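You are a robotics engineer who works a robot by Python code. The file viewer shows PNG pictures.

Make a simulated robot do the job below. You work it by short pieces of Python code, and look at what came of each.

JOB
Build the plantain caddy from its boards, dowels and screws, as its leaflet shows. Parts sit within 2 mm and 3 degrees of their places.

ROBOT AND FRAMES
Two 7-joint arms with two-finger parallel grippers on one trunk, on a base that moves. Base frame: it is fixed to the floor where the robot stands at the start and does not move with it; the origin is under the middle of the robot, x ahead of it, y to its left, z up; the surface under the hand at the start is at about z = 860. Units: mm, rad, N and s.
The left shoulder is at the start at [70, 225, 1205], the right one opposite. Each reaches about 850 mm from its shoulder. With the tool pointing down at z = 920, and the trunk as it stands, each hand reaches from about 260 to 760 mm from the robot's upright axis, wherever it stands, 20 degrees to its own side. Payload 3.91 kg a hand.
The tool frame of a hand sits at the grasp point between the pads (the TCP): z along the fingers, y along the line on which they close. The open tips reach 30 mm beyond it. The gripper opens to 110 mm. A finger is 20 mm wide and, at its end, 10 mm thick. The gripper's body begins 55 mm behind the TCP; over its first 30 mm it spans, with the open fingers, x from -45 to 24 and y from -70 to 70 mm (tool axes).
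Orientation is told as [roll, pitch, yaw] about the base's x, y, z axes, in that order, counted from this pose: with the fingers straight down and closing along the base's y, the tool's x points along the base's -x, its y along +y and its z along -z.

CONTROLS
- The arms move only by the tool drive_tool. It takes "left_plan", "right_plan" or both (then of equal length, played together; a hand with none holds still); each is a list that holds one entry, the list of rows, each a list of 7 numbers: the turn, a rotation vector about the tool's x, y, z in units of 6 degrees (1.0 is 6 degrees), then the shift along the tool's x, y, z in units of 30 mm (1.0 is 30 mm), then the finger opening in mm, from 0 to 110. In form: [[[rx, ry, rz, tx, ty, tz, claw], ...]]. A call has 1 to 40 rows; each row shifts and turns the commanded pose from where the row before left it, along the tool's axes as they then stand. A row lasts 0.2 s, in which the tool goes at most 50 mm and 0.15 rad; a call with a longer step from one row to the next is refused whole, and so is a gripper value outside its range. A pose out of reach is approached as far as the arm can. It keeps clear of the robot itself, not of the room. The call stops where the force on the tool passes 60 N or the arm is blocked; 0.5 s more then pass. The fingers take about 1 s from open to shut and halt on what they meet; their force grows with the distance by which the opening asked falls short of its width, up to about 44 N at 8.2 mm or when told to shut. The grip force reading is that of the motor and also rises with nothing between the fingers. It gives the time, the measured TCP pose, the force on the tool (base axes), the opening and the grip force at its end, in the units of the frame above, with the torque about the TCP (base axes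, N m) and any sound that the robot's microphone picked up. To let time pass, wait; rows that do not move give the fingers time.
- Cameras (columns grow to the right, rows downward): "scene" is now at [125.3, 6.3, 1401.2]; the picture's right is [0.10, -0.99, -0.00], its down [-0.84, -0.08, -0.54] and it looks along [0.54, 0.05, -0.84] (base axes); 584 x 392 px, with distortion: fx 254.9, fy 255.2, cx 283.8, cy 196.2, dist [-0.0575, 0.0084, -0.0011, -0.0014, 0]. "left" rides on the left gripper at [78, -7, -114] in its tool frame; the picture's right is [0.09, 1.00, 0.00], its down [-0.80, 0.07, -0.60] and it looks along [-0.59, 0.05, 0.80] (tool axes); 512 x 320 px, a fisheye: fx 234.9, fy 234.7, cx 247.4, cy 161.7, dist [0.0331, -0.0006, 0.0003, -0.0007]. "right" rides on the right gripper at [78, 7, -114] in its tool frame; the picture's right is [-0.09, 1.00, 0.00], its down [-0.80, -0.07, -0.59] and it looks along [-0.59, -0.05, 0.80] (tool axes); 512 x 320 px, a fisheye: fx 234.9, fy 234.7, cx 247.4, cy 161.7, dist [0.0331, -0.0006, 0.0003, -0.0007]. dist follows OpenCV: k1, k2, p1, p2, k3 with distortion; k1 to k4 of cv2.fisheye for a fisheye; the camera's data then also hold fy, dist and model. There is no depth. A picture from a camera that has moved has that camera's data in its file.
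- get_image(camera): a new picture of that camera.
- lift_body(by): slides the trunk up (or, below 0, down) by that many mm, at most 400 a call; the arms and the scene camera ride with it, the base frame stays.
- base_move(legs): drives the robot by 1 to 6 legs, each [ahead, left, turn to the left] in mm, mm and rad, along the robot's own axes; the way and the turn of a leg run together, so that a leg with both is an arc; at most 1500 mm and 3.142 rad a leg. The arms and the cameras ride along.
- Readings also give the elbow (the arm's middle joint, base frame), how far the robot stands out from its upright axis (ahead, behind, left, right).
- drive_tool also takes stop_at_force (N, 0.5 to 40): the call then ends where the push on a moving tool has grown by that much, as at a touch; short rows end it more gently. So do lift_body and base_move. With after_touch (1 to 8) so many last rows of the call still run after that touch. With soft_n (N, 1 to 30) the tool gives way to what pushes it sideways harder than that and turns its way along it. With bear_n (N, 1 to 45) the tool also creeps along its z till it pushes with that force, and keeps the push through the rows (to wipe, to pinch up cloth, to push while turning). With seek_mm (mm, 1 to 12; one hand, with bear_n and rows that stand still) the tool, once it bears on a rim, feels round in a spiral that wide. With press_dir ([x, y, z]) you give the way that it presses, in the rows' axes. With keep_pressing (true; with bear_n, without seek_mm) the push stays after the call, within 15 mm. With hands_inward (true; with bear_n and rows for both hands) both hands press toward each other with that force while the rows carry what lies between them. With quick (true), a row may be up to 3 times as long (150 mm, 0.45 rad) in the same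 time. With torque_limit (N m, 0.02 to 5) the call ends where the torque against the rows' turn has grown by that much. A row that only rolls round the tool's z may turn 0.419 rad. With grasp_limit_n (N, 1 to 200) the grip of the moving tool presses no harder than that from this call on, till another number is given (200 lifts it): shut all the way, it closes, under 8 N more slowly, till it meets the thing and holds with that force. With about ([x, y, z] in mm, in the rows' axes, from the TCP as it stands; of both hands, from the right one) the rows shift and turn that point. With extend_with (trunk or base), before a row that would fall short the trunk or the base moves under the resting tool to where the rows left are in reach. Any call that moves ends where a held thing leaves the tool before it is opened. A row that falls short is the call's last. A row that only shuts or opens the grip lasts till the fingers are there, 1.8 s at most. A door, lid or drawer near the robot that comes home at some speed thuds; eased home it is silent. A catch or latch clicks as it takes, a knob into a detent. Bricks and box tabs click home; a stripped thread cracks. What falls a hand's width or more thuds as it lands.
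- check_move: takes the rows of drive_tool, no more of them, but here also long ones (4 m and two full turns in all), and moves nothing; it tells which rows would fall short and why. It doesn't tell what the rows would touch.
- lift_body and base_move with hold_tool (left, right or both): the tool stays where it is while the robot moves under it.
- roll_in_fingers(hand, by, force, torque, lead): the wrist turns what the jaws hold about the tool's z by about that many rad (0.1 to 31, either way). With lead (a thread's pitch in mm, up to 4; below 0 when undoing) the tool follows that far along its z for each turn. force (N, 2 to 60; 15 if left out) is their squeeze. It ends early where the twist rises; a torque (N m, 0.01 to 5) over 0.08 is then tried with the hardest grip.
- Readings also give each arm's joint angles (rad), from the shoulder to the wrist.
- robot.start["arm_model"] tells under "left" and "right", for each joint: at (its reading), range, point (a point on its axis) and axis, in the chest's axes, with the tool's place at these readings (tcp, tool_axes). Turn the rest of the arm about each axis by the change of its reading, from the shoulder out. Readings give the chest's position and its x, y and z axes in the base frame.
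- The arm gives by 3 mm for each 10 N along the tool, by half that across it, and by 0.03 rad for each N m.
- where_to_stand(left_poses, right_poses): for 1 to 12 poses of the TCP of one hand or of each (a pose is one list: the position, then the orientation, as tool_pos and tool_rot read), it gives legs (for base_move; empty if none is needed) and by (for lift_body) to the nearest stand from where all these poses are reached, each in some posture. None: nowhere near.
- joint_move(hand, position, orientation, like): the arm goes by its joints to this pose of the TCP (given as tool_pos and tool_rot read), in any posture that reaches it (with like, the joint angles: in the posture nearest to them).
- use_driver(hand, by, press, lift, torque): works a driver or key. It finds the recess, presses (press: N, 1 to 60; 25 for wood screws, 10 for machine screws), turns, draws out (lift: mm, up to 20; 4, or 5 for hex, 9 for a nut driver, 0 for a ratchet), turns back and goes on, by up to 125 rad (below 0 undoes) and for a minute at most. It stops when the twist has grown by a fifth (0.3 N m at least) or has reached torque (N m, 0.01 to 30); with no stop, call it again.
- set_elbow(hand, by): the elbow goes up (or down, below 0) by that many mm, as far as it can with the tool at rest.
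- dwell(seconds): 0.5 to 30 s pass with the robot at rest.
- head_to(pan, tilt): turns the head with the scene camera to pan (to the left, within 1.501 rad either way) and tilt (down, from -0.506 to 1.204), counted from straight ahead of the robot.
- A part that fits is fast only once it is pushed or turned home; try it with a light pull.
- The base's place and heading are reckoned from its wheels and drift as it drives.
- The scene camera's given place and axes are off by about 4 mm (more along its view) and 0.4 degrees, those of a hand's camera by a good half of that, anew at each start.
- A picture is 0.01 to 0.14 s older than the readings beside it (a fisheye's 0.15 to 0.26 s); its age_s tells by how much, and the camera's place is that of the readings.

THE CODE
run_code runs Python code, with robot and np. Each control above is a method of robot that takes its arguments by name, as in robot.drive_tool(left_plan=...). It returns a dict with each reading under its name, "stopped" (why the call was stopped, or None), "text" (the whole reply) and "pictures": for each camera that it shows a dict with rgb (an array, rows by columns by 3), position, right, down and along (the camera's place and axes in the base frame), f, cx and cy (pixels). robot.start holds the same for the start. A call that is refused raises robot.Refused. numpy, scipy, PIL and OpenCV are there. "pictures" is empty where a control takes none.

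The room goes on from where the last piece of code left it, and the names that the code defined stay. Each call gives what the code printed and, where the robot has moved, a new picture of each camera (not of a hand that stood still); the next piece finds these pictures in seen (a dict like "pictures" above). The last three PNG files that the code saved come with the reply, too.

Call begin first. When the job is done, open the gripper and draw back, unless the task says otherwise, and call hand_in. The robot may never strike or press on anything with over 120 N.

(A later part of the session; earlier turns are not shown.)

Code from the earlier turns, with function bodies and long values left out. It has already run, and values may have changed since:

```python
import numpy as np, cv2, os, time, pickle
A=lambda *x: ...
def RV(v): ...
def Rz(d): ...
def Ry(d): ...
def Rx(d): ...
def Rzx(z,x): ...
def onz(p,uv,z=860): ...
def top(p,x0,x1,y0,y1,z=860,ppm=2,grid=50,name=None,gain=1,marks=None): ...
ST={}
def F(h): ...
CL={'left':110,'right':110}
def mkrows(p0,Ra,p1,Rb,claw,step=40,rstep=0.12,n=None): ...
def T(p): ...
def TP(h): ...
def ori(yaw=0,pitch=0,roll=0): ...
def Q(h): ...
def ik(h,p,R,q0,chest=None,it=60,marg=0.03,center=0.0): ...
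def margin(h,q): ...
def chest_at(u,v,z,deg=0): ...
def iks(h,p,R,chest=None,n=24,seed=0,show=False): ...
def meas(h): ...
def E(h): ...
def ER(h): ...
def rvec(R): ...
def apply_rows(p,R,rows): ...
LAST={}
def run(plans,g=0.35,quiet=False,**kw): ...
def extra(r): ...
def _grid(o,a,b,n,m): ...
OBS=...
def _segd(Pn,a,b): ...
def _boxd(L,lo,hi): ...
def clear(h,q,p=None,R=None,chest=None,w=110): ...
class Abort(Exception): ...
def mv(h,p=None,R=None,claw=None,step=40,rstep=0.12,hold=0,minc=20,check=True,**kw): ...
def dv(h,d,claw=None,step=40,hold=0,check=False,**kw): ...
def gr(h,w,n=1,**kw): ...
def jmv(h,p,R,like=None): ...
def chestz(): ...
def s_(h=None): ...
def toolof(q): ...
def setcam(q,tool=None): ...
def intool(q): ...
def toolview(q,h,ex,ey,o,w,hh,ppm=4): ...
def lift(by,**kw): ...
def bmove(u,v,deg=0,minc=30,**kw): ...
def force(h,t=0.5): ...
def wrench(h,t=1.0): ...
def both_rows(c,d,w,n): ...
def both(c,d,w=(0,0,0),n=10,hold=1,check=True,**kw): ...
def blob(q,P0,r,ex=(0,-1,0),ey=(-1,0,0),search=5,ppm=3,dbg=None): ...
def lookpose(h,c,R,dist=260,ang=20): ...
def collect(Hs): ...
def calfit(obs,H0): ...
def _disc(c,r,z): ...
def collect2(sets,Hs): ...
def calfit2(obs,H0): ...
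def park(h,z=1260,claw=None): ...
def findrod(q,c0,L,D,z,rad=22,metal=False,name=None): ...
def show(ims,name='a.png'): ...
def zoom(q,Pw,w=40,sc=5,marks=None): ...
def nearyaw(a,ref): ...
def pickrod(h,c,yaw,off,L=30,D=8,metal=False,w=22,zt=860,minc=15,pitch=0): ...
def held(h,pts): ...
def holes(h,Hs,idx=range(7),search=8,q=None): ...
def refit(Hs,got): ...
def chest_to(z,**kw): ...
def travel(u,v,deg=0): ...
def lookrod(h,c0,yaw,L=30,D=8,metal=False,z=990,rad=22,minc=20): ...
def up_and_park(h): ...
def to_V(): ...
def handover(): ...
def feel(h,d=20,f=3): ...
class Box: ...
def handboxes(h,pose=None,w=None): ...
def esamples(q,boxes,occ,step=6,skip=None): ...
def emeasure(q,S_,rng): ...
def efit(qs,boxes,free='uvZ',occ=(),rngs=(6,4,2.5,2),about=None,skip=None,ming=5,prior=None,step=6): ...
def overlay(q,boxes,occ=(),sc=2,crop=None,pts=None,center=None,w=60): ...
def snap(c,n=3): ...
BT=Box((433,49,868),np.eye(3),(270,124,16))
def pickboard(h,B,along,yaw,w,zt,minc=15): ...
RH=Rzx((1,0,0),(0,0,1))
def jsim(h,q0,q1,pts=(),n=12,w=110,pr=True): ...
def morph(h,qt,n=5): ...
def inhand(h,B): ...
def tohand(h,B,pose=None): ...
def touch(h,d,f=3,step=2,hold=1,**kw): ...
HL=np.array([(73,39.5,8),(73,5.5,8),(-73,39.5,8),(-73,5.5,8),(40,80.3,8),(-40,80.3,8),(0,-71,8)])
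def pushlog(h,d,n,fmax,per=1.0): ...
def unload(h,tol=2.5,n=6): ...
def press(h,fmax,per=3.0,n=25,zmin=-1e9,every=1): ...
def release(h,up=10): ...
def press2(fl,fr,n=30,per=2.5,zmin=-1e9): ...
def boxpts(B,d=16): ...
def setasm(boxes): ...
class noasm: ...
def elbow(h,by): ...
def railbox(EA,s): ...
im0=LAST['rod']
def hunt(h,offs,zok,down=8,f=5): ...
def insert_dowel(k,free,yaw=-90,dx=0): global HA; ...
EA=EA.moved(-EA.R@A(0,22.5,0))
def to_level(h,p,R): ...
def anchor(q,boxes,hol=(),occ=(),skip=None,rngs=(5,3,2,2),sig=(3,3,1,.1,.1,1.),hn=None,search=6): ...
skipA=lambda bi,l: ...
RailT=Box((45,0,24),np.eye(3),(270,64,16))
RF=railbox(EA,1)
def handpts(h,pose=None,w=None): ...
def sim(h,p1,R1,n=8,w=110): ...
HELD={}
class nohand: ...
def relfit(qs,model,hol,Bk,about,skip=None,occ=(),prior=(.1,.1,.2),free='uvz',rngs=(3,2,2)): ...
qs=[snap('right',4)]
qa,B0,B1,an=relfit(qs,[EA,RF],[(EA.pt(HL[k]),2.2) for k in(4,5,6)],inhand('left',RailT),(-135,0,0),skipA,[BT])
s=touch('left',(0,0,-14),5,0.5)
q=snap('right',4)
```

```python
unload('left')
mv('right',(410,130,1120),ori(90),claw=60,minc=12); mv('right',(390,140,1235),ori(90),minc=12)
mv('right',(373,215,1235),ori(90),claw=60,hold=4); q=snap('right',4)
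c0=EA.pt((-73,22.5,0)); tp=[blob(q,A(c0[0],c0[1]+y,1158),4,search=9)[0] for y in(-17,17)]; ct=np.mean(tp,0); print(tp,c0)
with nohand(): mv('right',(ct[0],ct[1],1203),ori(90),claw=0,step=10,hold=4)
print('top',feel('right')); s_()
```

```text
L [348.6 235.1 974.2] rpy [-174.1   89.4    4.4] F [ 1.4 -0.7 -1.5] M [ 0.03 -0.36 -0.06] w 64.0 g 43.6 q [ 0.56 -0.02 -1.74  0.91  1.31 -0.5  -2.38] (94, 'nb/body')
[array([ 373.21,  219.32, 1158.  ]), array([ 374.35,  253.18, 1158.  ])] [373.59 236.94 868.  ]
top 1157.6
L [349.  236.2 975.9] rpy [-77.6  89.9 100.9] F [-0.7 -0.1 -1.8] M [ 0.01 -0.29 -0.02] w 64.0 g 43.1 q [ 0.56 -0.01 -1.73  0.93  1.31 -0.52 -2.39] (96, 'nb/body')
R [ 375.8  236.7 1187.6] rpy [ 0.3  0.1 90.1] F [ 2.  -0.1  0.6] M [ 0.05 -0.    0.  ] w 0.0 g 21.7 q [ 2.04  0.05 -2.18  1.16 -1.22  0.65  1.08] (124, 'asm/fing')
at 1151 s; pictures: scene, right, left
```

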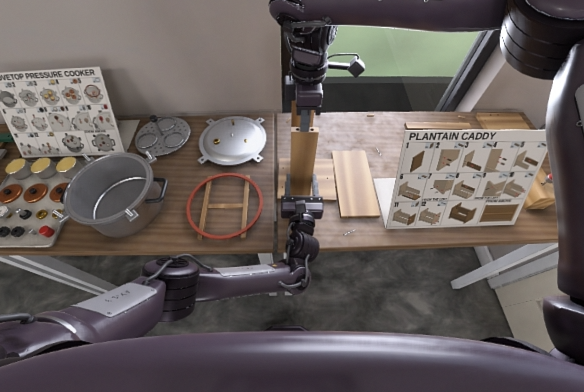

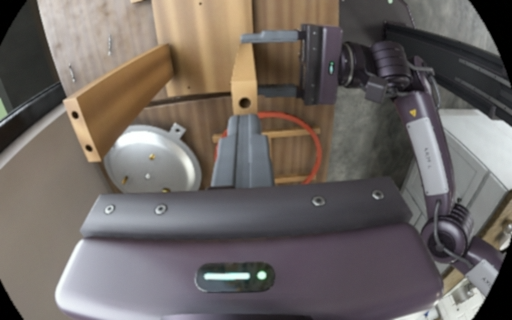

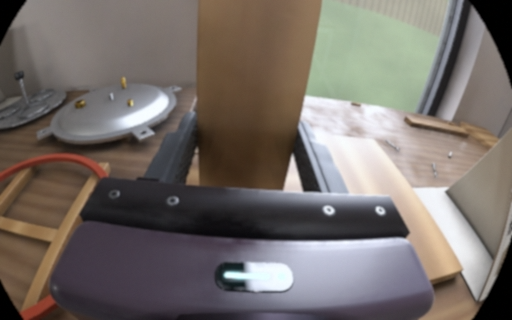

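```python
dv('right',(0,0,3)); gr('left',82); HELD['left']=None
mv('left',(ct[0],ct[1],1010),Rz(-1.6)@RH,step=8,hold=3,check=False); gr('left',0); s_('left')
print('top',feel('right'))
press2(41,50,per=3); print()
release('right',8); unload('left'); gr('left',84); print('top',feel('right')); dv('right',(0,-30,35)); dv('left',(-70,0,0),step=15)
```

```text
L [ 373.4  235.3 1011.9] rpy [-10.   89.3 168.3] F [-0.4  1.5  1. ] M [-0.    0.03 -0.02] w 64.1 g 43.5 q [ 0.63  0.04 -1.69  1.05  1.25 -0.57 -2.44] (112, 'asm/fing')
top 1157.5
L 1011.9 [-1.  2.  8.] R 1187.7 [-1. -1.  6.] ; L 1011.6 [ 0.  3. 14.] R 1187.3 [ 1. -0. 11.] ;
L 1008.7 [-1. -0. 17.] R 1185.2 [-0. -0. 13.] ; L 1008.5 [-0.  2. 20.] R 1183.9 [-0. -0. 16.] ;
L 1006.0 [-1.  2. 24.] R 1183.6 [ 1. -1. 20.] ; L 1004.9 [-1.  4. 27.] R 1182.7 [ 1. -0. 21.] ;
L 1003.5 [-1.  1. 31.] R 1180.2 [ 0. -1. 24.] ; L 1003.0 [ 1.  1. 33.] R 1179.6 [ 1. -1. 28.] ;
L 1001.9 [ 0.  2. 34.] R 1178.5 [ 2. -0. 31.] ; L 1001.5 [ 1.  2. 36.] R 1177.9 [ 1. -2. 34.] ;
L 999.6 [ 1. -0. 36.] R 1175.6 [ 1. -1. 40.] ; L 999.0 [ 3.  0. 37.] R 1175.8 [ 1. -1. 42.] ;
L 998.7 [ 4. -0. 39.] R 1175.6 [ 1. -2. 46.] ; L 998.7 [ 2. -0. 39.] R 1175.6 [ 1. -1. 48.] ;
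L 998.6 [ 1.  1. 40.] R 1175.6 [ 3. -2. 49.] ; 
L [374.6 235.7 995.3] rpy [ 85.7  89.8 -96.2] F [-0.9 -1.6 -0.2] M [-0.21 -0.4  -0.23] w 64.1 g 43.7 q [ 0.61  0.01 -1.68  0.97  1.24 -0.52 -2.39] (106, 'nb/body')
top 1145.7
at 1183 s; pictures: scene, right, left
```

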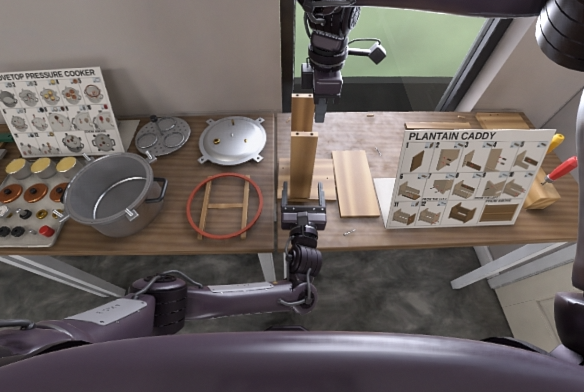

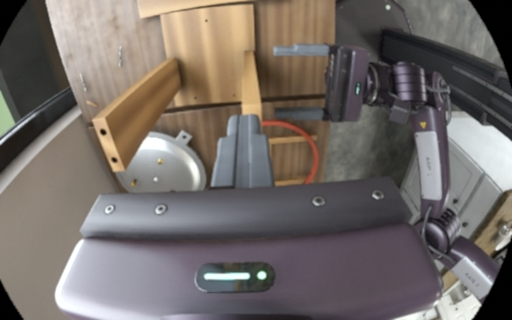

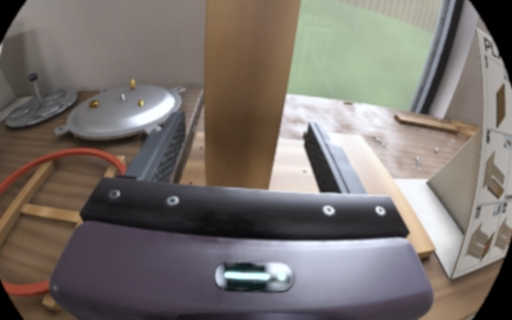

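```python
RN=railbox(EA,-1); setasm([RF,RN,EA])
mv('right',(340,100,1250),ori(90),claw=110); park('right')
G0=Rz(-2)@Rzx((0,-1,0),(0,0,1))
for bu,bv,cz in [(-205,279,1378),(-120,250,1378),(-120,200,1340),(-100,150,1340)]:
    print(bu,bv,cz); ch=chest_at(bu,bv,cz); o=iks('left',(373.6,240,975),G0,ch,n=5)
    for m,q,el in o[:2]:
        print('  ',q,el.round(),clear('left',q,chest=ch,w=40))
        for p,a in (((373,240,1140),0),((440,240,1140),90),((519,235,1140),180),((519,235,1031),180)):
            q,e=ik('left',A(p),G0@Rz(-a) if False else RV(A(0,1,0)*np.radians(a))@G0,q,ch,center=.3); print('      ',a,q,round(e,1),round(margin('left',q),2))
```

```text
-205 279 1378
   [ 0.9   0.05 -1.62  0.3   0.12  1.35 -2.13] [ 101.  500. 1191.] (0, 'asm/fing')
       0 [ 1.18  0.52 -1.66  1.18  0.11  0.94 -1.92] 0.0 0.9
       90 [ 1.13  0.25 -1.33  0.68 -0.46  1.12 -0.79] 0.0 0.65
       180 [ 1.21 -0.08 -1.56  0.06 -0.    1.38  1.22] 39.2 0.03
       180 [ 1.07 -0.07 -1.56  0.06 -0.    1.37  1.08] 80.8 0.03
   [ 0.87 -0.23  1.55  0.22 -0.26 -1.59  1.14] [  93.  454. 1188.] (0, 'asm/fing')
       0 [ 1.1  -0.37  1.98  0.4  -1.44 -1.98  2.39] 21.3 0.03
       90 [ 1.15 -0.37  1.65  0.47 -0.28 -1.72  2.97] 16.9 0.03
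       180 [ 1.31 -0.06  2.47  0.06  1.3  -0.68  2.97] 72.9 0.03
       180 [ 1.17 -0.08  2.28  0.06  1.15 -0.85  2.97] 102.8 0.03
-120 250 1378
   [ 0.9   0.48 -1.82  1.03  0.38  1.03 -2.03] [ 163.  596. 1203.] (0, 'asm/fing')
       0 [ 1.13  0.79 -1.67  1.59  0.08  0.8  -2.03] 0.0 0.89
       90 [ 0.95  0.61 -1.25  1.29 -0.37  0.89 -0.73] 0.0 1.01
       180 [ 1.09  0.32 -1.15  0.75 -0.76  1.    0.54] 0.0 0.71
       180 [ 1.01 -0.01 -1.55  0.12 -0.    1.41  1.01] 1.0 0.09
   [ 0.68  0.21 -0.74  0.58 -1.36  0.71  2.83] [ 150.  526. 1159.] (0, 'asm/fing')
       0 [ 0.45  0.06  0.09  1.02 -1.44  0.03  2.97] 84.9 0.03
       90 [ 0.91  0.26 -1.77  0.62 -1.44  1.98  2.97] 384.4 0.03
       180 [ 1.29 -0.07  1.98  0.06  1.42 -1.17  2.97] 9.2 0.03
       180 [ 1.12 -0.07  1.94  0.06  1.23 -1.2   2.97] 41.0 0.03
-120 200 1340
   [ 0.96  0.66 -1.8   1.21  0.31  1.04 -2.05] [ 152.  595. 1195.] (0, 'asm/fing')
       0 [ 1.17  0.94 -1.62  1.67  0.02  0.87 -2.  ] 0.0 0.84
       90 [ 0.98  0.75 -1.22  1.38 -0.38  0.94 -0.65] 0.0 1.06
       180 [ 1.11  0.47 -1.13  0.89 -0.78  1.01  0.61] 0.0 0.69
       180 [ 1.07  0.3  -1.43  0.54 -0.41  1.27  0.71] 0.0 0.51
   [ 0.59  0.38 -0.61  0.87 -1.39  0.67  2.97] [ 123.  525. 1115.] (0, 'asm/fing')
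       0 [ 0.7   0.43 -0.56  0.94 -1.44  0.76  2.97] 142.5 0.03
       90 [ 1.17  0.53 -2.05  1.   -1.44  1.98  2.97] 396.1 0.03
       180 [ 1.26  0.85 -2.54  1.97 -1.44  1.98  2.97] 791.9 0.03
       180 [ 1.39  0.69 -2.54  1.7  -1.44  1.98  2.97] 790.5 0.03
-100 150 1340
   [ 0.95  0.79 -1.81  1.28  0.32  1.1  -2.07] [ 151.  576. 1207.] (0, 'asm/fing')
       0 [ 1.15  1.09 -1.61  1.74  0.    0.95 -2.03] 0.0 0.77
       90 [ 0.95  0.89 -1.22  1.47 -0.35  1.01 -0.64] 0.0 0.99
       180 [ 1.07  0.62 -1.12  1.02 -0.77  1.05  0.63] 0.0 0.69
       180 [ 1.04  0.45 -1.37  0.67 -0.6   1.27  0.55] 0.0 0.64
   [ 0.54  0.52 -0.64  0.98 -1.4   0.77  2.97] [ 123.  513. 1120.] (0, 'asm/fing')
       0 [ 0.64  0.62 -0.59  1.07 -1.44  0.9   2.97] 150.4 0.03
       90 [ 1.11  0.08  1.76  0.29 -1.44 -1.84  2.97] 409.7 0.03
       180 [ 1.32  0.    1.18  0.06  1.44 -1.98  2.97] 27.0 0.03
       180 [ 1.14 -0.08  1.21  0.23  1.34 -1.96  2.97] 15.6 0.03
at 1186 s; pictures: scene, right, left
```

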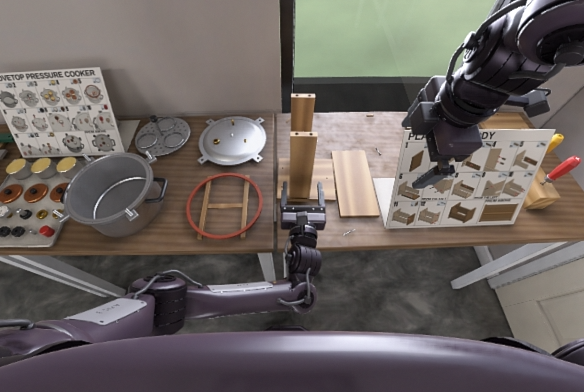

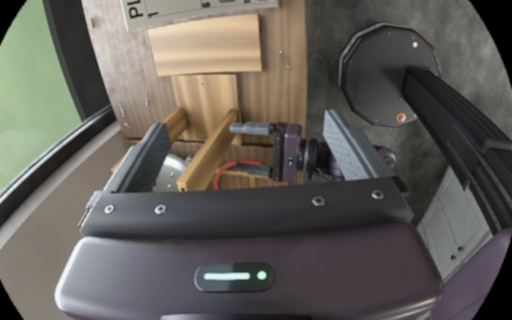

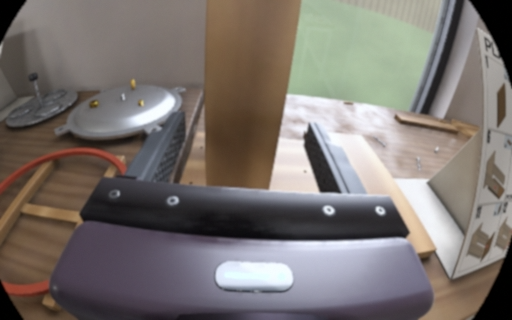

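```python
mv('left',(280,330,1120),Rz(-35)@RH,claw=60)
mv('left',(265,470,1160),G0)
bmove(-100,150,0); chest_to(1345); park('right',1270); s_()
mv('left',(373,345,1060),G0,claw=80,hold=3); s_('left')
q=snap('left',4); qa=anchor(q,[EA,RF,RN],[(EA.pt(HL[k]),2.2) for k in(4,5,6)],skip=skipA,occ=[BT],rngs=(12,8,5,3,2),sig=(6,6,1,.1,.1,1))
show([overlay(qa,[EA,RF,RN],sc=2.2)])
```

```text
base [-99.87 152.34   0.53] None
L [ 372.6  340.1 1125.8] rpy [ 82.8  89.8 171.4] F [0.4 0.5 0.6] M [-0.03 -0.03  0.02] w 59.8 g 0.1 q [ 1.16  1.22 -1.67  1.63  0.05  1.19 -2.03] (42, 'asm/fing')
R [ 331.9  -74.  1268. ] rpy [-15.    0.   90.4] F [-0.2 -0.   0.4] M [ 0.04  0.01 -0.01] w 109.9 g 0.0 q [ 2.63  0.92 -2.15  2.16 -1.39  0.43  1.15] (124, 'leaf/fing')
L [ 372.   345.1 1059.1] rpy [-66.5  89.8  21.7] F [-0.4 -0.2  0.2] M [-0.03 -0.   -0.01] w 79.9 g 0.1 q [ 1.05  1.11 -1.71  1.46  0.12  1.25 -2.11] (46, 'asm/fing')
anchor [-1.28  3.81  1.37 -0.03  0.29 -1.03] edges 151 holes 0 hole res -
at 1197 s; pictures: scene, right, left, a.png
```

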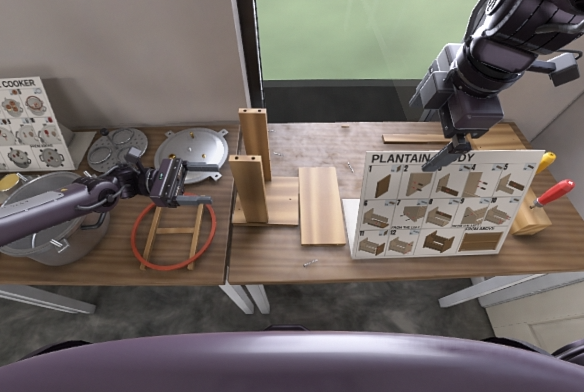

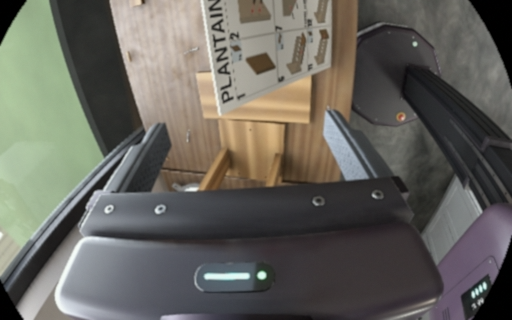

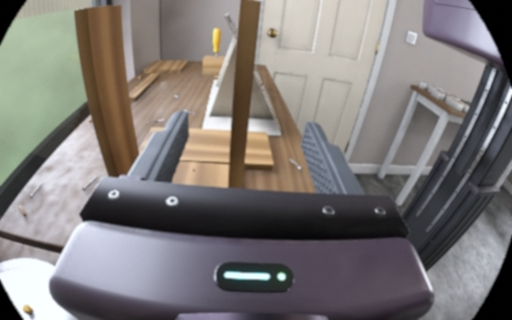

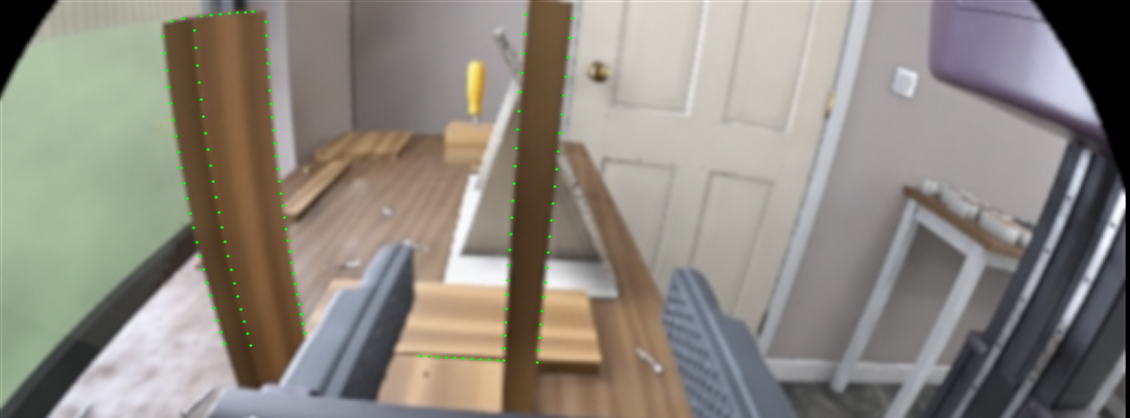

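```python
def adopt(qas,boxes,planar=True):
    an=np.mean([q['anch'] for q in qas],0).copy(); ab=qas[0]['about']
    if planar: an[2:5]=0
    return [b.moved(-an[:3]).moved((0,0,0),-an[3:]/57.3,ab) for b in boxes]
EA,RF,RN=adopt([qa],[EA,RF,RN]); print(EA,RN); setasm([EA,RF,RN])
G0=EA.R@Rzx((0,-1,0),(0,0,1)); pg=RN.c.copy(); pg[2]=975
with noasm():
    mv('left',pg-G0[:,2]*100,G0,claw=50,hold=2); mv('left',pg-G0[:,2]*1,G0,step=10,hold=3); s_('left')
    gr('left',0); s_('left'); w0=wrench('left',1)
    ASM_T=[tohand('left',b) for b in(EA,RF,RN)]
    for i in range(4): dv('left',(0,0,5),step=3,hold=2); print(wrench('left',0.5),TP('left'))
q=snap('left',4); B=[inhand('left',b) for b in ASM_T]; B2=efit([q],B,free='XYZ',about=E('left'),rngs=(8,5,3,2),prior=np.array([.05]*3))
show([overlay(q,B2,sc=2.2)])
```

```text
Box([447.4 208.1 868. ], rot [ 0.    0.   -0.94]) Box([ 374.8  231.8 1011. ], rot [126.81  -1.03 126.81])
L [375.9 232.7 975.4] rpy [-163.2   90.   -74. ] F [-0.5 -0.2  0.1] M [-0.01 -0.02  0.04] w 49.7 g 0.1 q [ 0.91  0.79 -1.72  1.29  0.19  1.08 -2.17] (42, 'nb/wrist')
L [375.2 232.  974.9] rpy [-175.3   89.8  -86.1] F [0.7 2.  4.4] M [-0.95  0.04  0.38] w 15.7 g 44.4 q [ 0.91  0.79 -1.72  1.3   0.19  1.08 -2.17] (42, 'nb/wrist')
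(array([-0.82,  0.01, -7.  ]), array([ 0.01,  0.41, -0.02])) [375.16 232.11 978.3 ]
(array([-0.43,  0.32, -7.7 ]), array([ 0.07,  0.54, -0.02])) [374.95 232.89 982.9 ]
(array([-0.61, -0.35, -7.6 ]), array([0.1 , 0.57, 0.03])) [375.96 233.55 989.9 ]
(array([-0.14,  0.24, -7.4 ]), array([0.09, 0.54, 0.01])) [375.89 232.54 994.3 ]
fit shift [0. 0. 0.] turn deg [1.77 1.01 1.81] n 46 med px 0.09
at 1209 s; pictures: scene, left, a.png
```

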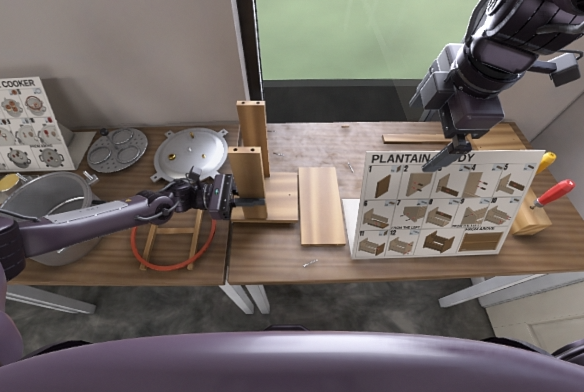

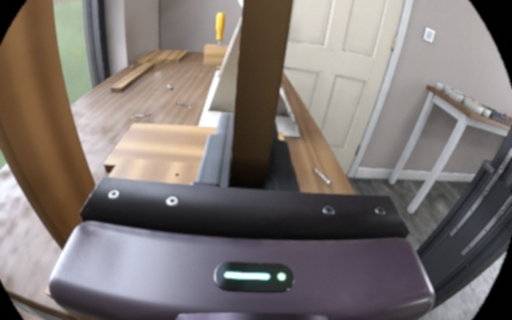

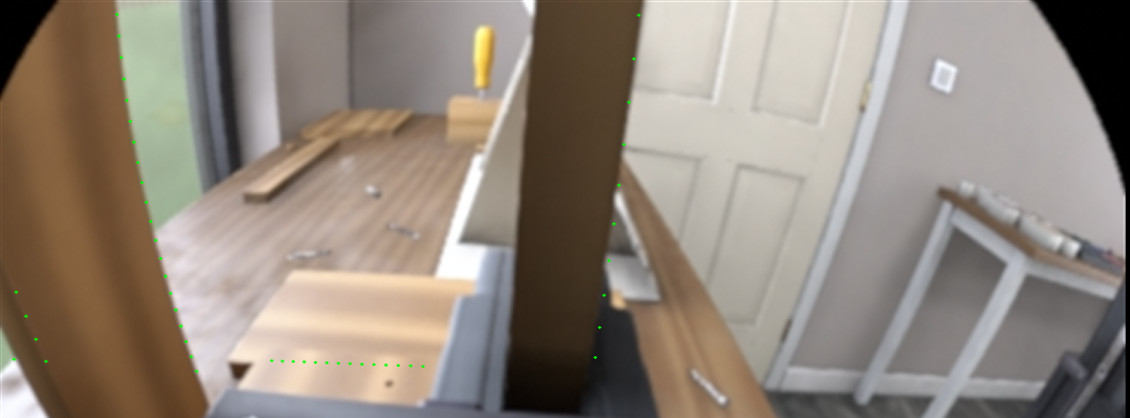

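```python
with noasm():
    mv('left',(375,232,1145),G0,step=15)
    for a,u in((45,400),(90,440),(135,480),(180,519)):
        mv('left',(u,232,1145),RV(G0[:,2]*-np.radians(a))@G0,step=15,rstep=0.06,hold=1); print(a,wrench('left',0.5),ST['left_gripper_width'],Q('left'))
q=snap('left',4); B=[inhand('left',b) for b in ASM_T]; print(B)
qs_=snap('scene',3); show([overlay(q,B,sc=1.5),overlay(qs_,B,sc=3,crop=(170,40,330,260))])
```

```text
45 (array([-0.63, -1.18, -7.3 ]), array([0.08, 0.22, 0.04])) 15.7 [ 1.07  1.02 -1.46  1.67 -0.12  0.93 -1.29]
90 (array([-0.16,  0.56, -7.  ]), array([ 0.06, -0.24,  0.01])) 15.7 [ 1.02  0.89 -1.29  1.49 -0.35  0.98 -0.62]
135 (array([-0.01, -0.41, -8.  ]), array([ 0.06, -0.58,  0.02])) 15.8 [ 1.02  0.75 -1.15  1.27 -0.62  1.03 -0.03]
180 (array([-0.41,  0.01, -7.6 ]), array([ 0.06, -0.54,  0.  ])) 15.8 [ 1.12  0.57 -1.13  0.94 -0.92  1.1   0.5 ]
[Box([ 445.7  209.3 1252.5], rot [  1.5  179.87   0.06]), Box([ 373.4  233.1 1109.4], rot [-126.91    1.01  126.65]), Box([ 519.4  230.7 1109.7], rot [-126.91    1.01  126.65])]
at 1229 s; pictures: scene, left, a.png
```

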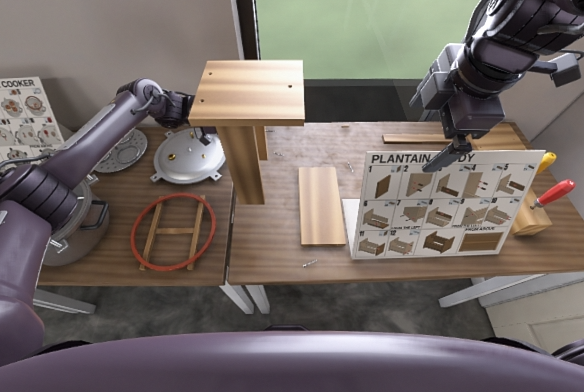

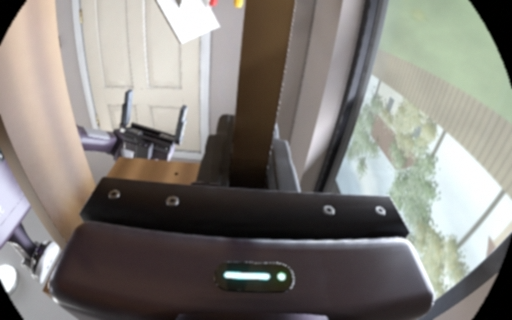

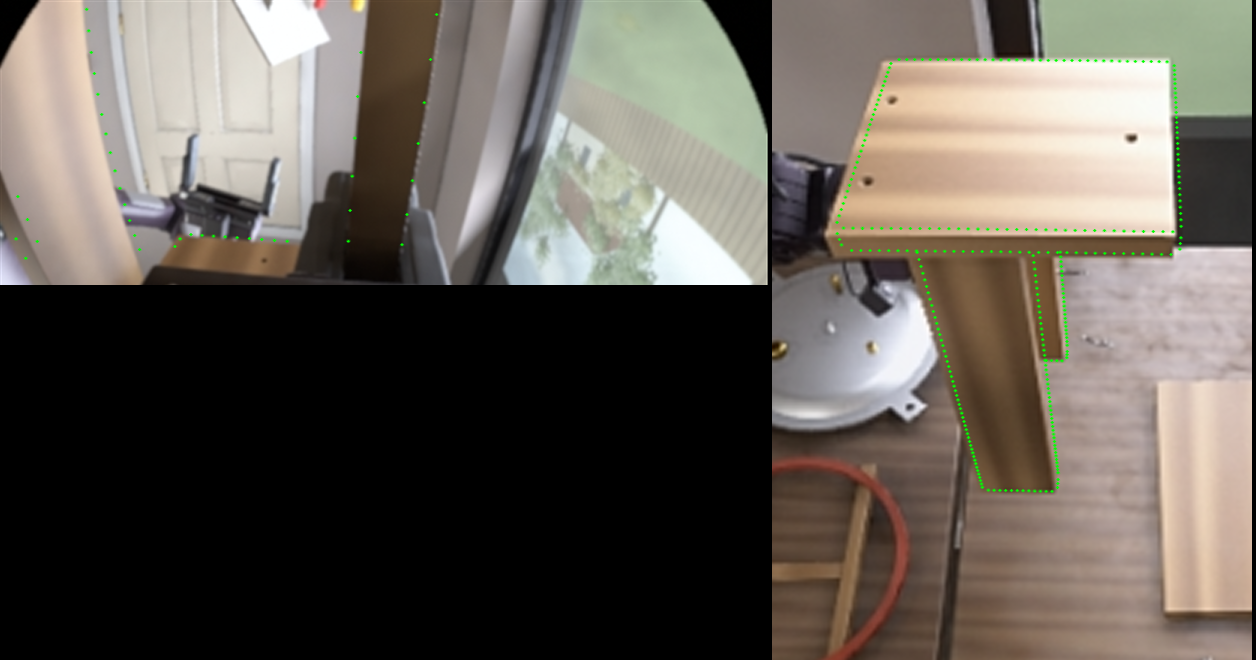

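```python
with noasm():
    G1=Rx(0.7)@Rz(0.9)@ER('left')
    mv('left',(513,188,1060),G1,step=12,hold=2)
    s=touch('left',(0,0,-38),3,1); print(bool(s),TP('left'),wrench('left',0.5))
    for i in range(8):
        f,m=wrench('left',0.5)
        if f[2]>-1.0: break
        dv('left',(0,0,-0.8),hold=2)
    print(TP('left'),f,m)
    gr('left',0,grasp_limit_n=8); print(wrench('left',0.5))
    gr('left',19,grasp_limit_n=200); print(wrench('left',0.5)); gr('left',40); print(wrench('left',0.5))
    B=[inhand('left',b) for b in ASM_T]
    mv('left',E('left')-ER('left')[:,2]*95,None,step=10,hold=2)
print(B)
```

```text
True [ 512.76  188.1  1030.1 ] (array([ 0.45,  0.5 , -7.1 ]), array([ 0.05, -0.41,  0.05]))
[ 512.97  188.14 1030.7 ] [0.37 1.76 1.5 ] [ 0.01 -0.26 -0.03]
(array([-0.97,  1.4 ,  1.  ]), array([ 0.03, -0.1 ,  0.  ]))
(array([-0.9 , -0.28, -0.4 ]), array([0.04, 0.02, 0.02]))
(array([-0.31, -1.16,  0.9 ]), array([ 0.05, -0.01, -0.01]))
[Box([ 440.9  163.2 1136.5], rot [  -0.34 -179.66   -1.34]), Box([367.1 188.1 994.3], rot [-126.38   -0.71  127.11]), Box([513.1 187.5 993.4], rot [-126.38   -0.71  127.11])]
at 1251 s; pictures: scene, left
```

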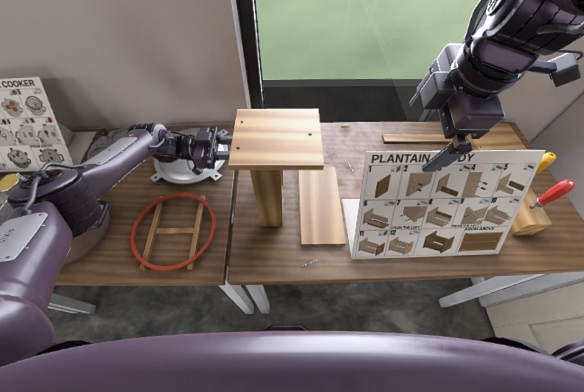

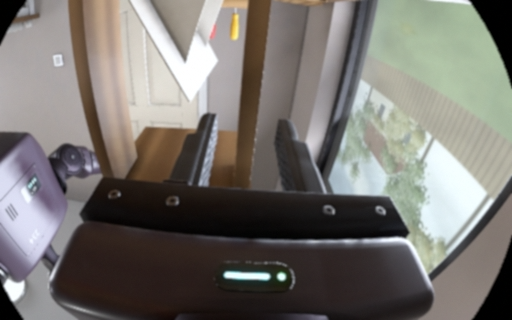

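```python
EA=Box((440,163,1138),np.eye(3),(170,190,16))
def rails(EA): return [Box(EA.pt((73*s,22.5,-143)),EA.R@RH,(270,64,16)) for s in(1,-1)]
RF,RN=rails(EA); setasm([EA,RF,RN])
with noasm(): mv('left',(490,340,1070),None,step=15)
mv('left',(440,380,1160),Rx(20)@ER('left'))
mv('left',(400,400,1230),Rx(-20)@ori(-90)); park('left')
bmove(-150,200,0)
mv('right',(260,60,1200),ori(110),claw=60); mv('right',(252,85,985),ori(110),hold=3); s_('right')
q=snap('right',4); print(findrod(q,(250,87),40,5,863,metal=True)); show([LAST['rod']])
```

```text
base [-152.96  199.18    0.53] None
R [253.9  83.8 984.4] rpy [  0.2   0.  109.8] F [-0.8 -0.1 -0.4] M [-0.03 -0.01 -0.01] w 60.1 g 0.1 q [ 1.87  0.47 -2.25  1.98 -0.97  0.04  1.09] (52, 'asm/body')
(array([247.67,  88.  , 863.  ]), np.float64(114.0), 0.3136080801486969)
at 1264 s; pictures: scene, right, left, a.png
```

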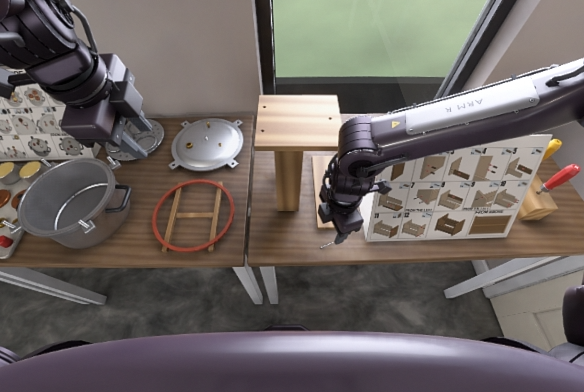

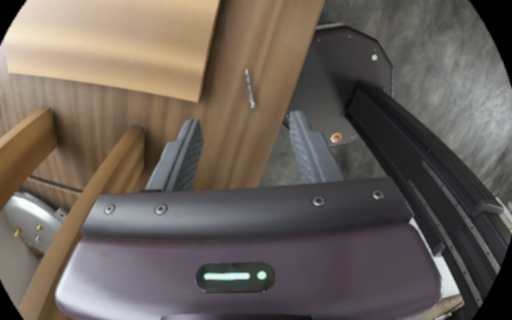

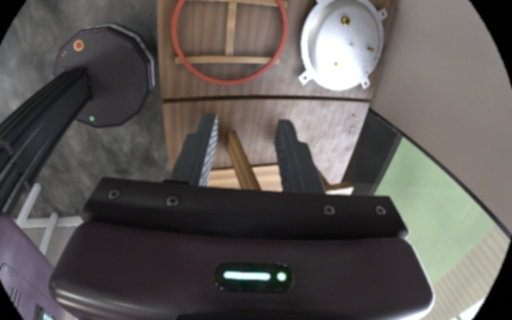

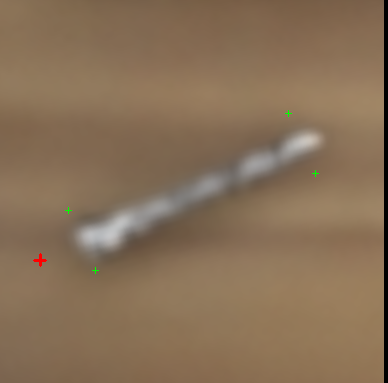

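```python
ims=pickrod('right',(248,87),113,0,L=44,D=5,metal=True,w=20); show(ims)
if ST['right_gripper_width']>0.8:
    mv('right',(262,190,915),None,step=15,hold=2); s=touch('right',(0,0,-30),2.5,1); print(TP('right'),bool(s))
    gr('right',16); dv('right',(0,0,40),step=10); gr('right',60); q=snap('right'); print(findrod(q,(262,190),44,5,863,metal=True)); show(ims+[LAST['rod']])
```

```text
rod [246.7  88.3 862.5] 114.0 0.39 moved [-1.3  1.3  0. ]
touch [248.7  86.9 890.4] True
w 2.2 43.4
w 2.2 44.3
[262.47 190.97 890.5 ] True
(array([262.67, 191.33, 863.  ]), np.float64(114.0), 0.47663572430610657)
at 1285 s; pictures: scene, right, a.png
```

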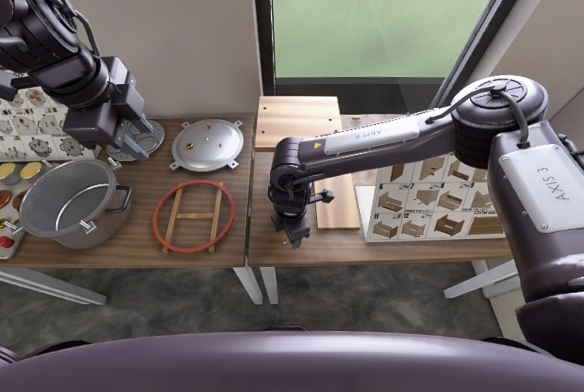

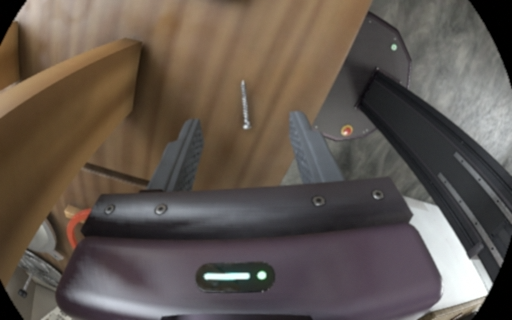

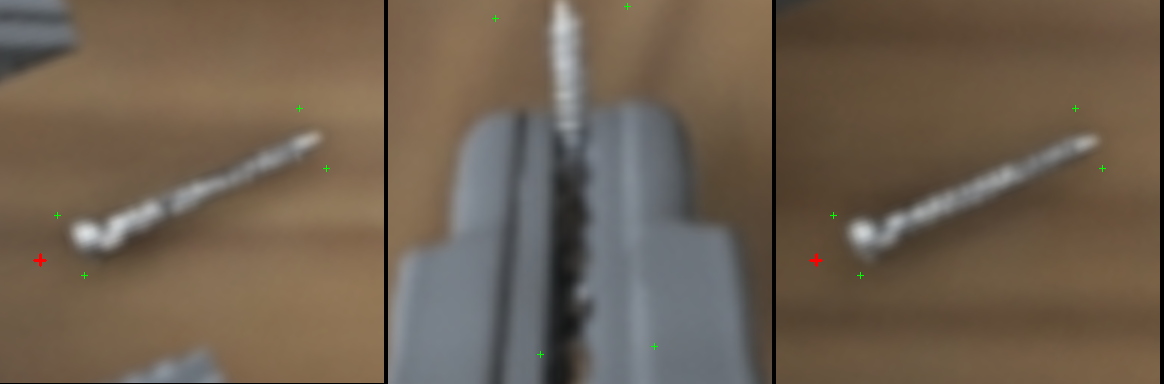

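```python
mv('right',(250,150,1020),None); mv('right',(250,90,1050),Ry(-15)@ori(150))
RD=Ry(-30)@ori(180)
mv('right',(320,50,975),RD,claw=70,hold=3); s_('right'); q=snap('right',4)
BT,=efit([q],[BT],occ=[RN,RF],rngs=(8,5,3,2)); print(BT); im0=overlay(q,[BT],sc=1.5)
def drag(h,d,f=10,step=4):
    s=touch(h,(0,0,-25),3,1.5); print('on',TP(h).round(1),bool(s))
    if not s: raise Abort('no touch')
    dv(h,(0,0,-f*.3),hold=2); print(T(F(h)).round(1))
    n=int(np.ceil(np.linalg.norm(d)/30))
    for i in range(n):
        dv(h,A(d)/n,step=step,hold=1); fz=T(F(h)); print(fz.round(1),end=' '); 
        if abs(fz[2]-f)>2.5: dv(h,(0,0,(fz[2]-f)*.3))
    print(); dv(h,(0,0,22),step=5,hold=1)
mv('right',(335,BT.c[1]+2,920),RD,step=15,hold=2); drag('right',(-105,2,0))
mv('right',(285,52,960),RD,hold=3); q=snap('right',4); BT2,=efit([q],[BT.moved((-105,2,0))],occ=[RN,RF],rngs=(12,8,5,3,2)); print(BT2)
show([im0,overlay(q,[BT2],sc=1.5)])
```

```text
Traceback (most recent call last):
  File "code106", line 4, in <module>
    mv('right',(320,50,975),RD,claw=70,hold=3); s_('right'); q=snap('right',4)
    ~~^^^^^^^^^^^^^^^^^^^^^^^^^^^^^^^^^^^^^^^^
Abort: clearance (4, 'asm/cam')
at 1287 s; pictures: scene, right
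```

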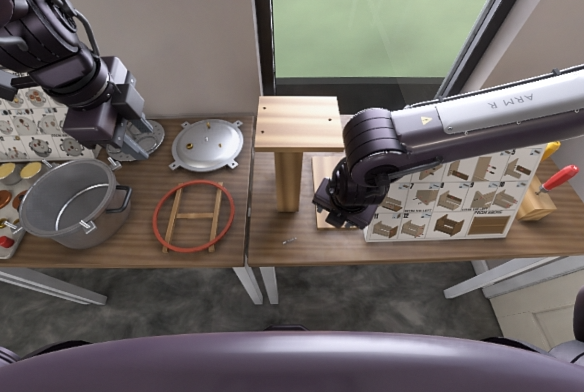

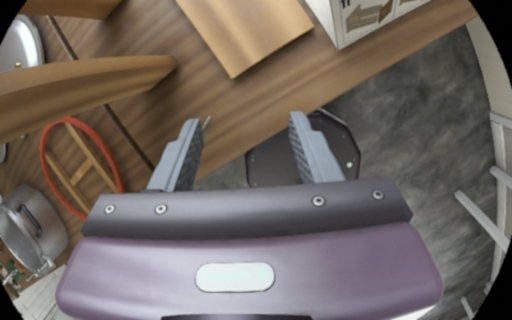

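```python
mv('right',(265,50,945),RD,claw=70); mv('right',(305,50,935),RD,hold=3); s_('right'); q=snap('right',4)
BT,=efit([q],[BT],occ=[RN,RF],rngs=(10,6,3,2)); print(BT); im0=overlay(q,[BT],sc=1.5)
def drag(h,d,f=10,step=4):
    s=touch(h,(0,0,-25),3,1.5); print('on',TP(h).round(1),bool(s))
    if not s: raise Abort('no touch')
    dv(h,(0,0,-f*.3),hold=2); print(T(F(h)).round(1))
    n=int(np.ceil(np.linalg.norm(d)/30))
    for i in range(n):
        dv(h,A(d)/n,step=step,hold=1); fz=T(F(h)); print(fz.round(1),end=' '); 
        if abs(fz[2]-f)>2.5: dv(h,(0,0,(fz[2]-f)*.3))
    print(); dv(h,(0,0,22),step=5,hold=1)
mv('right',(322,BT.c[1]+1,920),RD,step=15,hold=2,minc=15); drag('right',(-100,3,0))
mv('right',(225,52,950),RD,hold=3); q=snap('right',4); BT2,=efit([q],[BT.moved((-100,3,0))],occ=[RN,RF],rngs=(12,8,5,3,2)); print(BT2)
show([im0,overlay(q,[BT2],sc=1.5)])
```

```text
R [303.9  50.5 938.6] rpy [  0.1  30.1 179.8] F [-0.6  0.3  0.8] M [-0.   -0.01  0.02] w 69.3 g 0.1 q [ 1.5   0.71 -2.15  1.99 -0.76 -0.78 -0.48] (24, 'leaf/fing')
fit shift [-1.81 -1.25  0.  ] turn deg [ 0.    0.   -0.18] n 51 med px 0.15
Box([431.2  47.7 868. ], rot [ 0.    0.   -0.18])
on [324.6  48.1 907.4] True
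[-0.8 -1.3  6.6]
[ 3.5 -0.1  6.5] [0.1 0.2 0.1] [-0.5  0.   0. ] [-0.3 -0.   0.2] 
fit shift [ 0.98 -6.84  0.  ] turn deg [0.   0.   4.38] n 26 med px 0.87
Box([332.2  43.9 868. ], rot [0.  0.  4.2])
at 1307 s; pictures: scene, right, a.png
```

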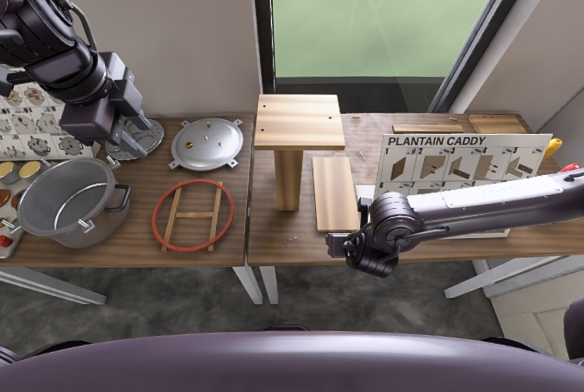

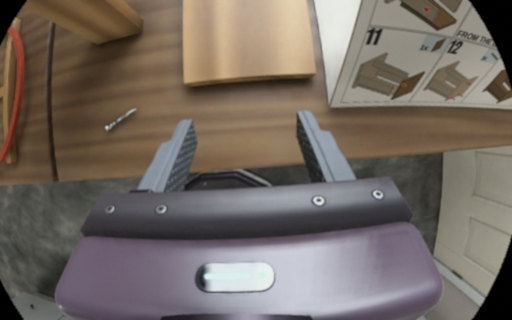

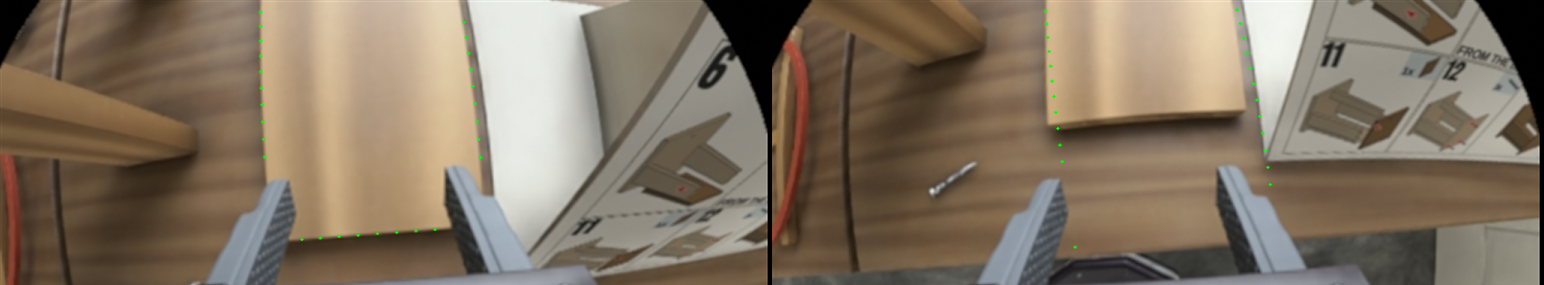

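```python
BT,=efit([q],[BT.moved((-12,0,0))],occ=[RN,RF],rngs=(12,8,5,3,2)); print(BT)
def drag(h,d,f=25,step=4):
    s=touch(h,(0,0,-25),3,1.5); print('on',TP(h).round(1),bool(s))
    if not s: raise Abort('no touch')
    R=ER(h); rows=[[0,0,0,0,0,0,CL[h]]]*6+mkrows(E(h),R,E(h)+A(d),R,CL[h],step=step)+[[0,0,0,0,0,0,CL[h]]]
    r=run({h:rows},bear_n=f,press_dir=[float(x) for x in R.T@A(0,0,-1)]); s_(h)
    release(h,14)
u0=BT.c[0]-135
mv('right',(u0+32,BT.c[1]+1,920),RD,step=15,hold=2,minc=15); drag('right',(-25,1,0))
q=snap('right',4); BT2,=efit([q],[BT.moved((-18,1,0))],occ=[RN,RF],rngs=(12,8,5,3,2)); print(BT2)
show([overlay(q,[BT2],sc=1.5)])
```

```text
fit shift [ 3.79 -1.45  0.  ] turn deg [ 0.    0.   -0.15] n 73 med px 0.16
Box([423.   46.3 868. ], rot [ 0.    0.   -0.33])
on [320.2  47.5 906.6] True
R [301.8  51.1 907. ] rpy [ -0.1  31.9 179.9] F [ 9.3 -0.6 25.4] M [-0.21 -0.47  0.04] w 69.2 g 0.0 q [ 1.4   0.74 -2.12  1.96 -0.65 -0.85 -0.61] (23, 'leaf/fing')
fit shift [-27.04   2.12   0.  ] turn deg [0.   0.   0.03] n 36 med px 0.09
Box([377.9  49.4 868. ], rot [ 0.   0.  -0.3])
at 1317 s; pictures: scene, right, a.png
```

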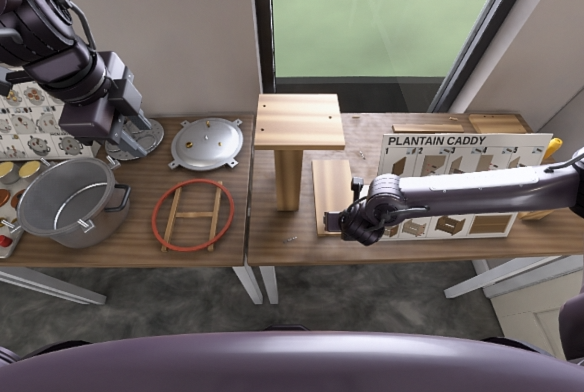

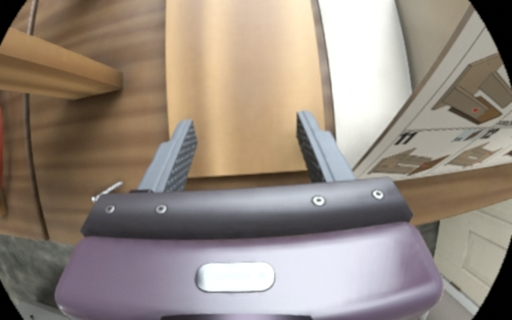

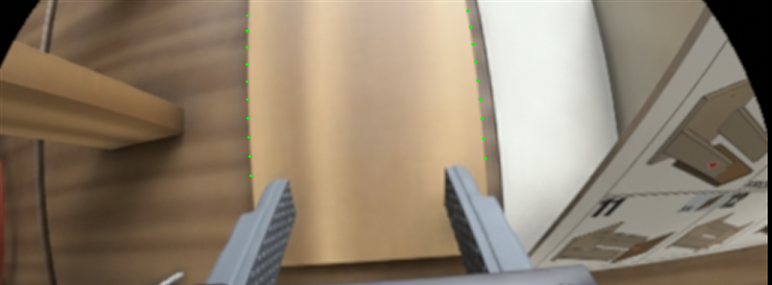

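```python
u0=onz(q,(245,175.5),876)[0]; print(u0); u0=u0[0]
vb=BT2.c[1]
mv('right',(322,vb+1,922),RD,step=15,hold=2,minc=15); drag('right',(-80,2,0))
mv('right',(185,52,965),RD,hold=3); q=snap('right',4); BT,=efit([q],[Box((u0-76+135,vb+2,868),np.eye(3),(270,124,16))],occ=[RN,RF],rngs=(12,8,5,3,2)); print(BT)
show([overlay(q,[BT],sc=1.5)])
```

```text
[273.82  52.72 876.  ]
on [323.6  50.6 906.4] True
R [249.1  54.6 906.2] rpy [  0.   32.  179.6] F [ 8.7 -0.9 24.9] M [-0.08 -0.46 -0.02] w 69.2 g 0.1 q [ 1.33  0.78 -2.13  2.09 -0.65 -0.99 -0.58] (27, 'leaf/fing')
fit shift [-24.48   0.58   0.  ] turn deg [ 0.    0.   -0.26] n 49 med px 0.19
Box([308.3  52.  868. ], rot [ 0.    0.   -0.26])
at 1330 s; pictures: scene, right, a.png
```

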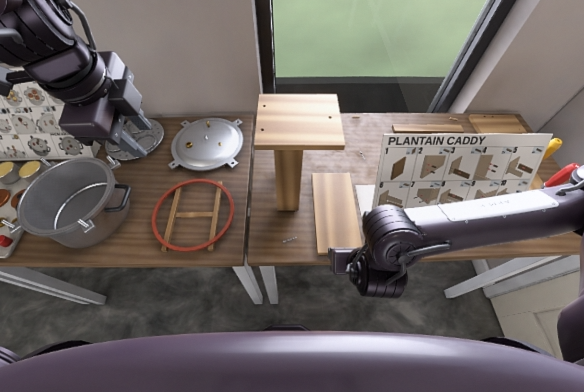

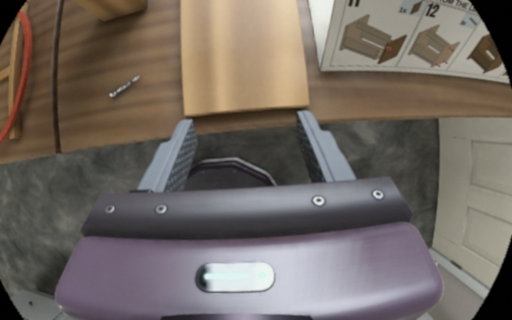

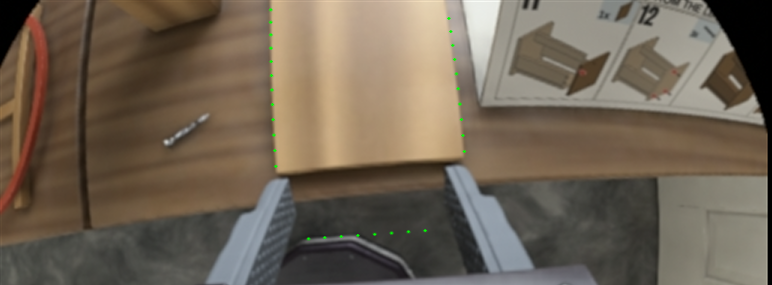

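```python
u0=onz(q,(247,109.5),876)[0]; ue=onz(q,(247,127.5),860)[0]; print(u0,ue)
mv('right',(255,53,935),RD); mv('right',(322,53,922),RD,step=15,hold=2,minc=15); drag('right',(-92,2,0))
mv('right',(130,54,975),RD,hold=3); q=snap('right',4)
im=top(q,100,260,-40,140,z=876,ppm=3,grid=20); show([im])
```

```text
[218.18  51.49 876.  ] [201.32  53.49 860.  ]
on [322.2  53.4 908.1] True
R [239.7  57.3 906.5] rpy [  0.1  32.1 179.6] F [10.9  0.9 23.1] M [-0.06 -0.51  0.08] w 69.2 g 0.0 q [ 1.26  0.81 -2.07  2.11 -0.64 -1.04 -0.64] (34, 'leaf/fing')
at 1346 s; pictures: scene, right, a.png
```

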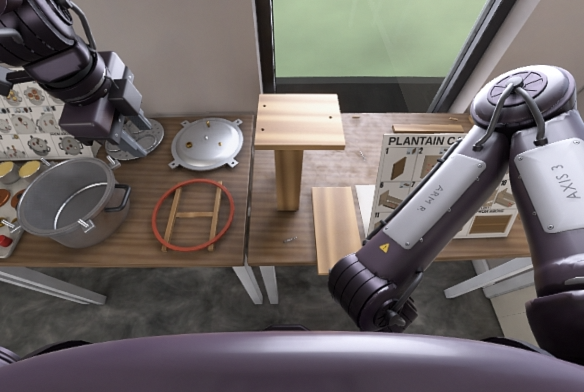

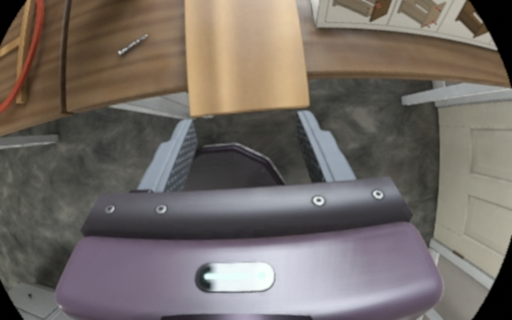

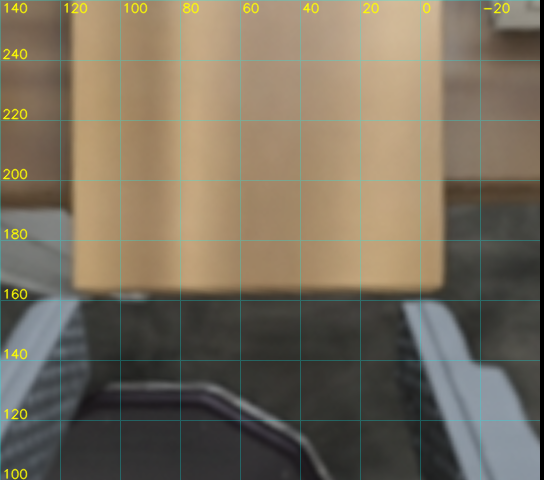

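```python
mv('right',(230,54,940),RD); mv('right',(290,54,922),RD,step=15,hold=2,minc=15); drag('right',(-42,0,0))
mv('right',(125,54,985),RD,hold=3); q=snap('right',4)
BT,=efit([q],[Box((142+135,54,868),np.eye(3),(270,124,16))],occ=[RN,RF],rngs=(10,6,3,2)); print(BT); show([overlay(q,[BT],sc=1.2)])
OBS['table']=_grid((203,-790,860),(0,1700,0),(590,0,0),70,25)
for xs in (1,-1):
  Rp=Rzx((1,0,0),(0,xs,0))
  for bu,bv,cz in [(-340,200,1200),(-380,230,1150),(-340,250,1250)]:
    print(xs,bu,bv,cz); iks('right',(168,54,868),Rp,chest_at(bu,bv,cz),n=8,show=True)
s_()
```

```text
on [290.3  53.4 907.6] True
R [257.3  55.8 906.4] rpy [  0.   32.  179.6] F [ 8.8  0.3 26.1] M [-0.12 -0.5   0.08] w 69.2 g 0.1 q [ 1.43  0.71 -2.22  2.07 -0.66 -0.95 -0.48] (30, 'leaf/fing')
Traceback (most recent call last):
  File "code111", line 3, in <module>
    mv('right',(125,54,985),RD,hold=3); q=snap('right',4)
    ~~^^^^^^^^^^^^^^^^^^^^^^^^^^^^^^^^
Abort: reach: right hand would fall short: row 4 (row 4: the arm would meet the robot's body; short by 5.0 mm and 0.0 rad; the last pose is in reach with the trunk moved by 50.0 mm; with extend_with the robot looks for a place from which the rows are in reach)
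at 1358 s; pictures: scene, right
```

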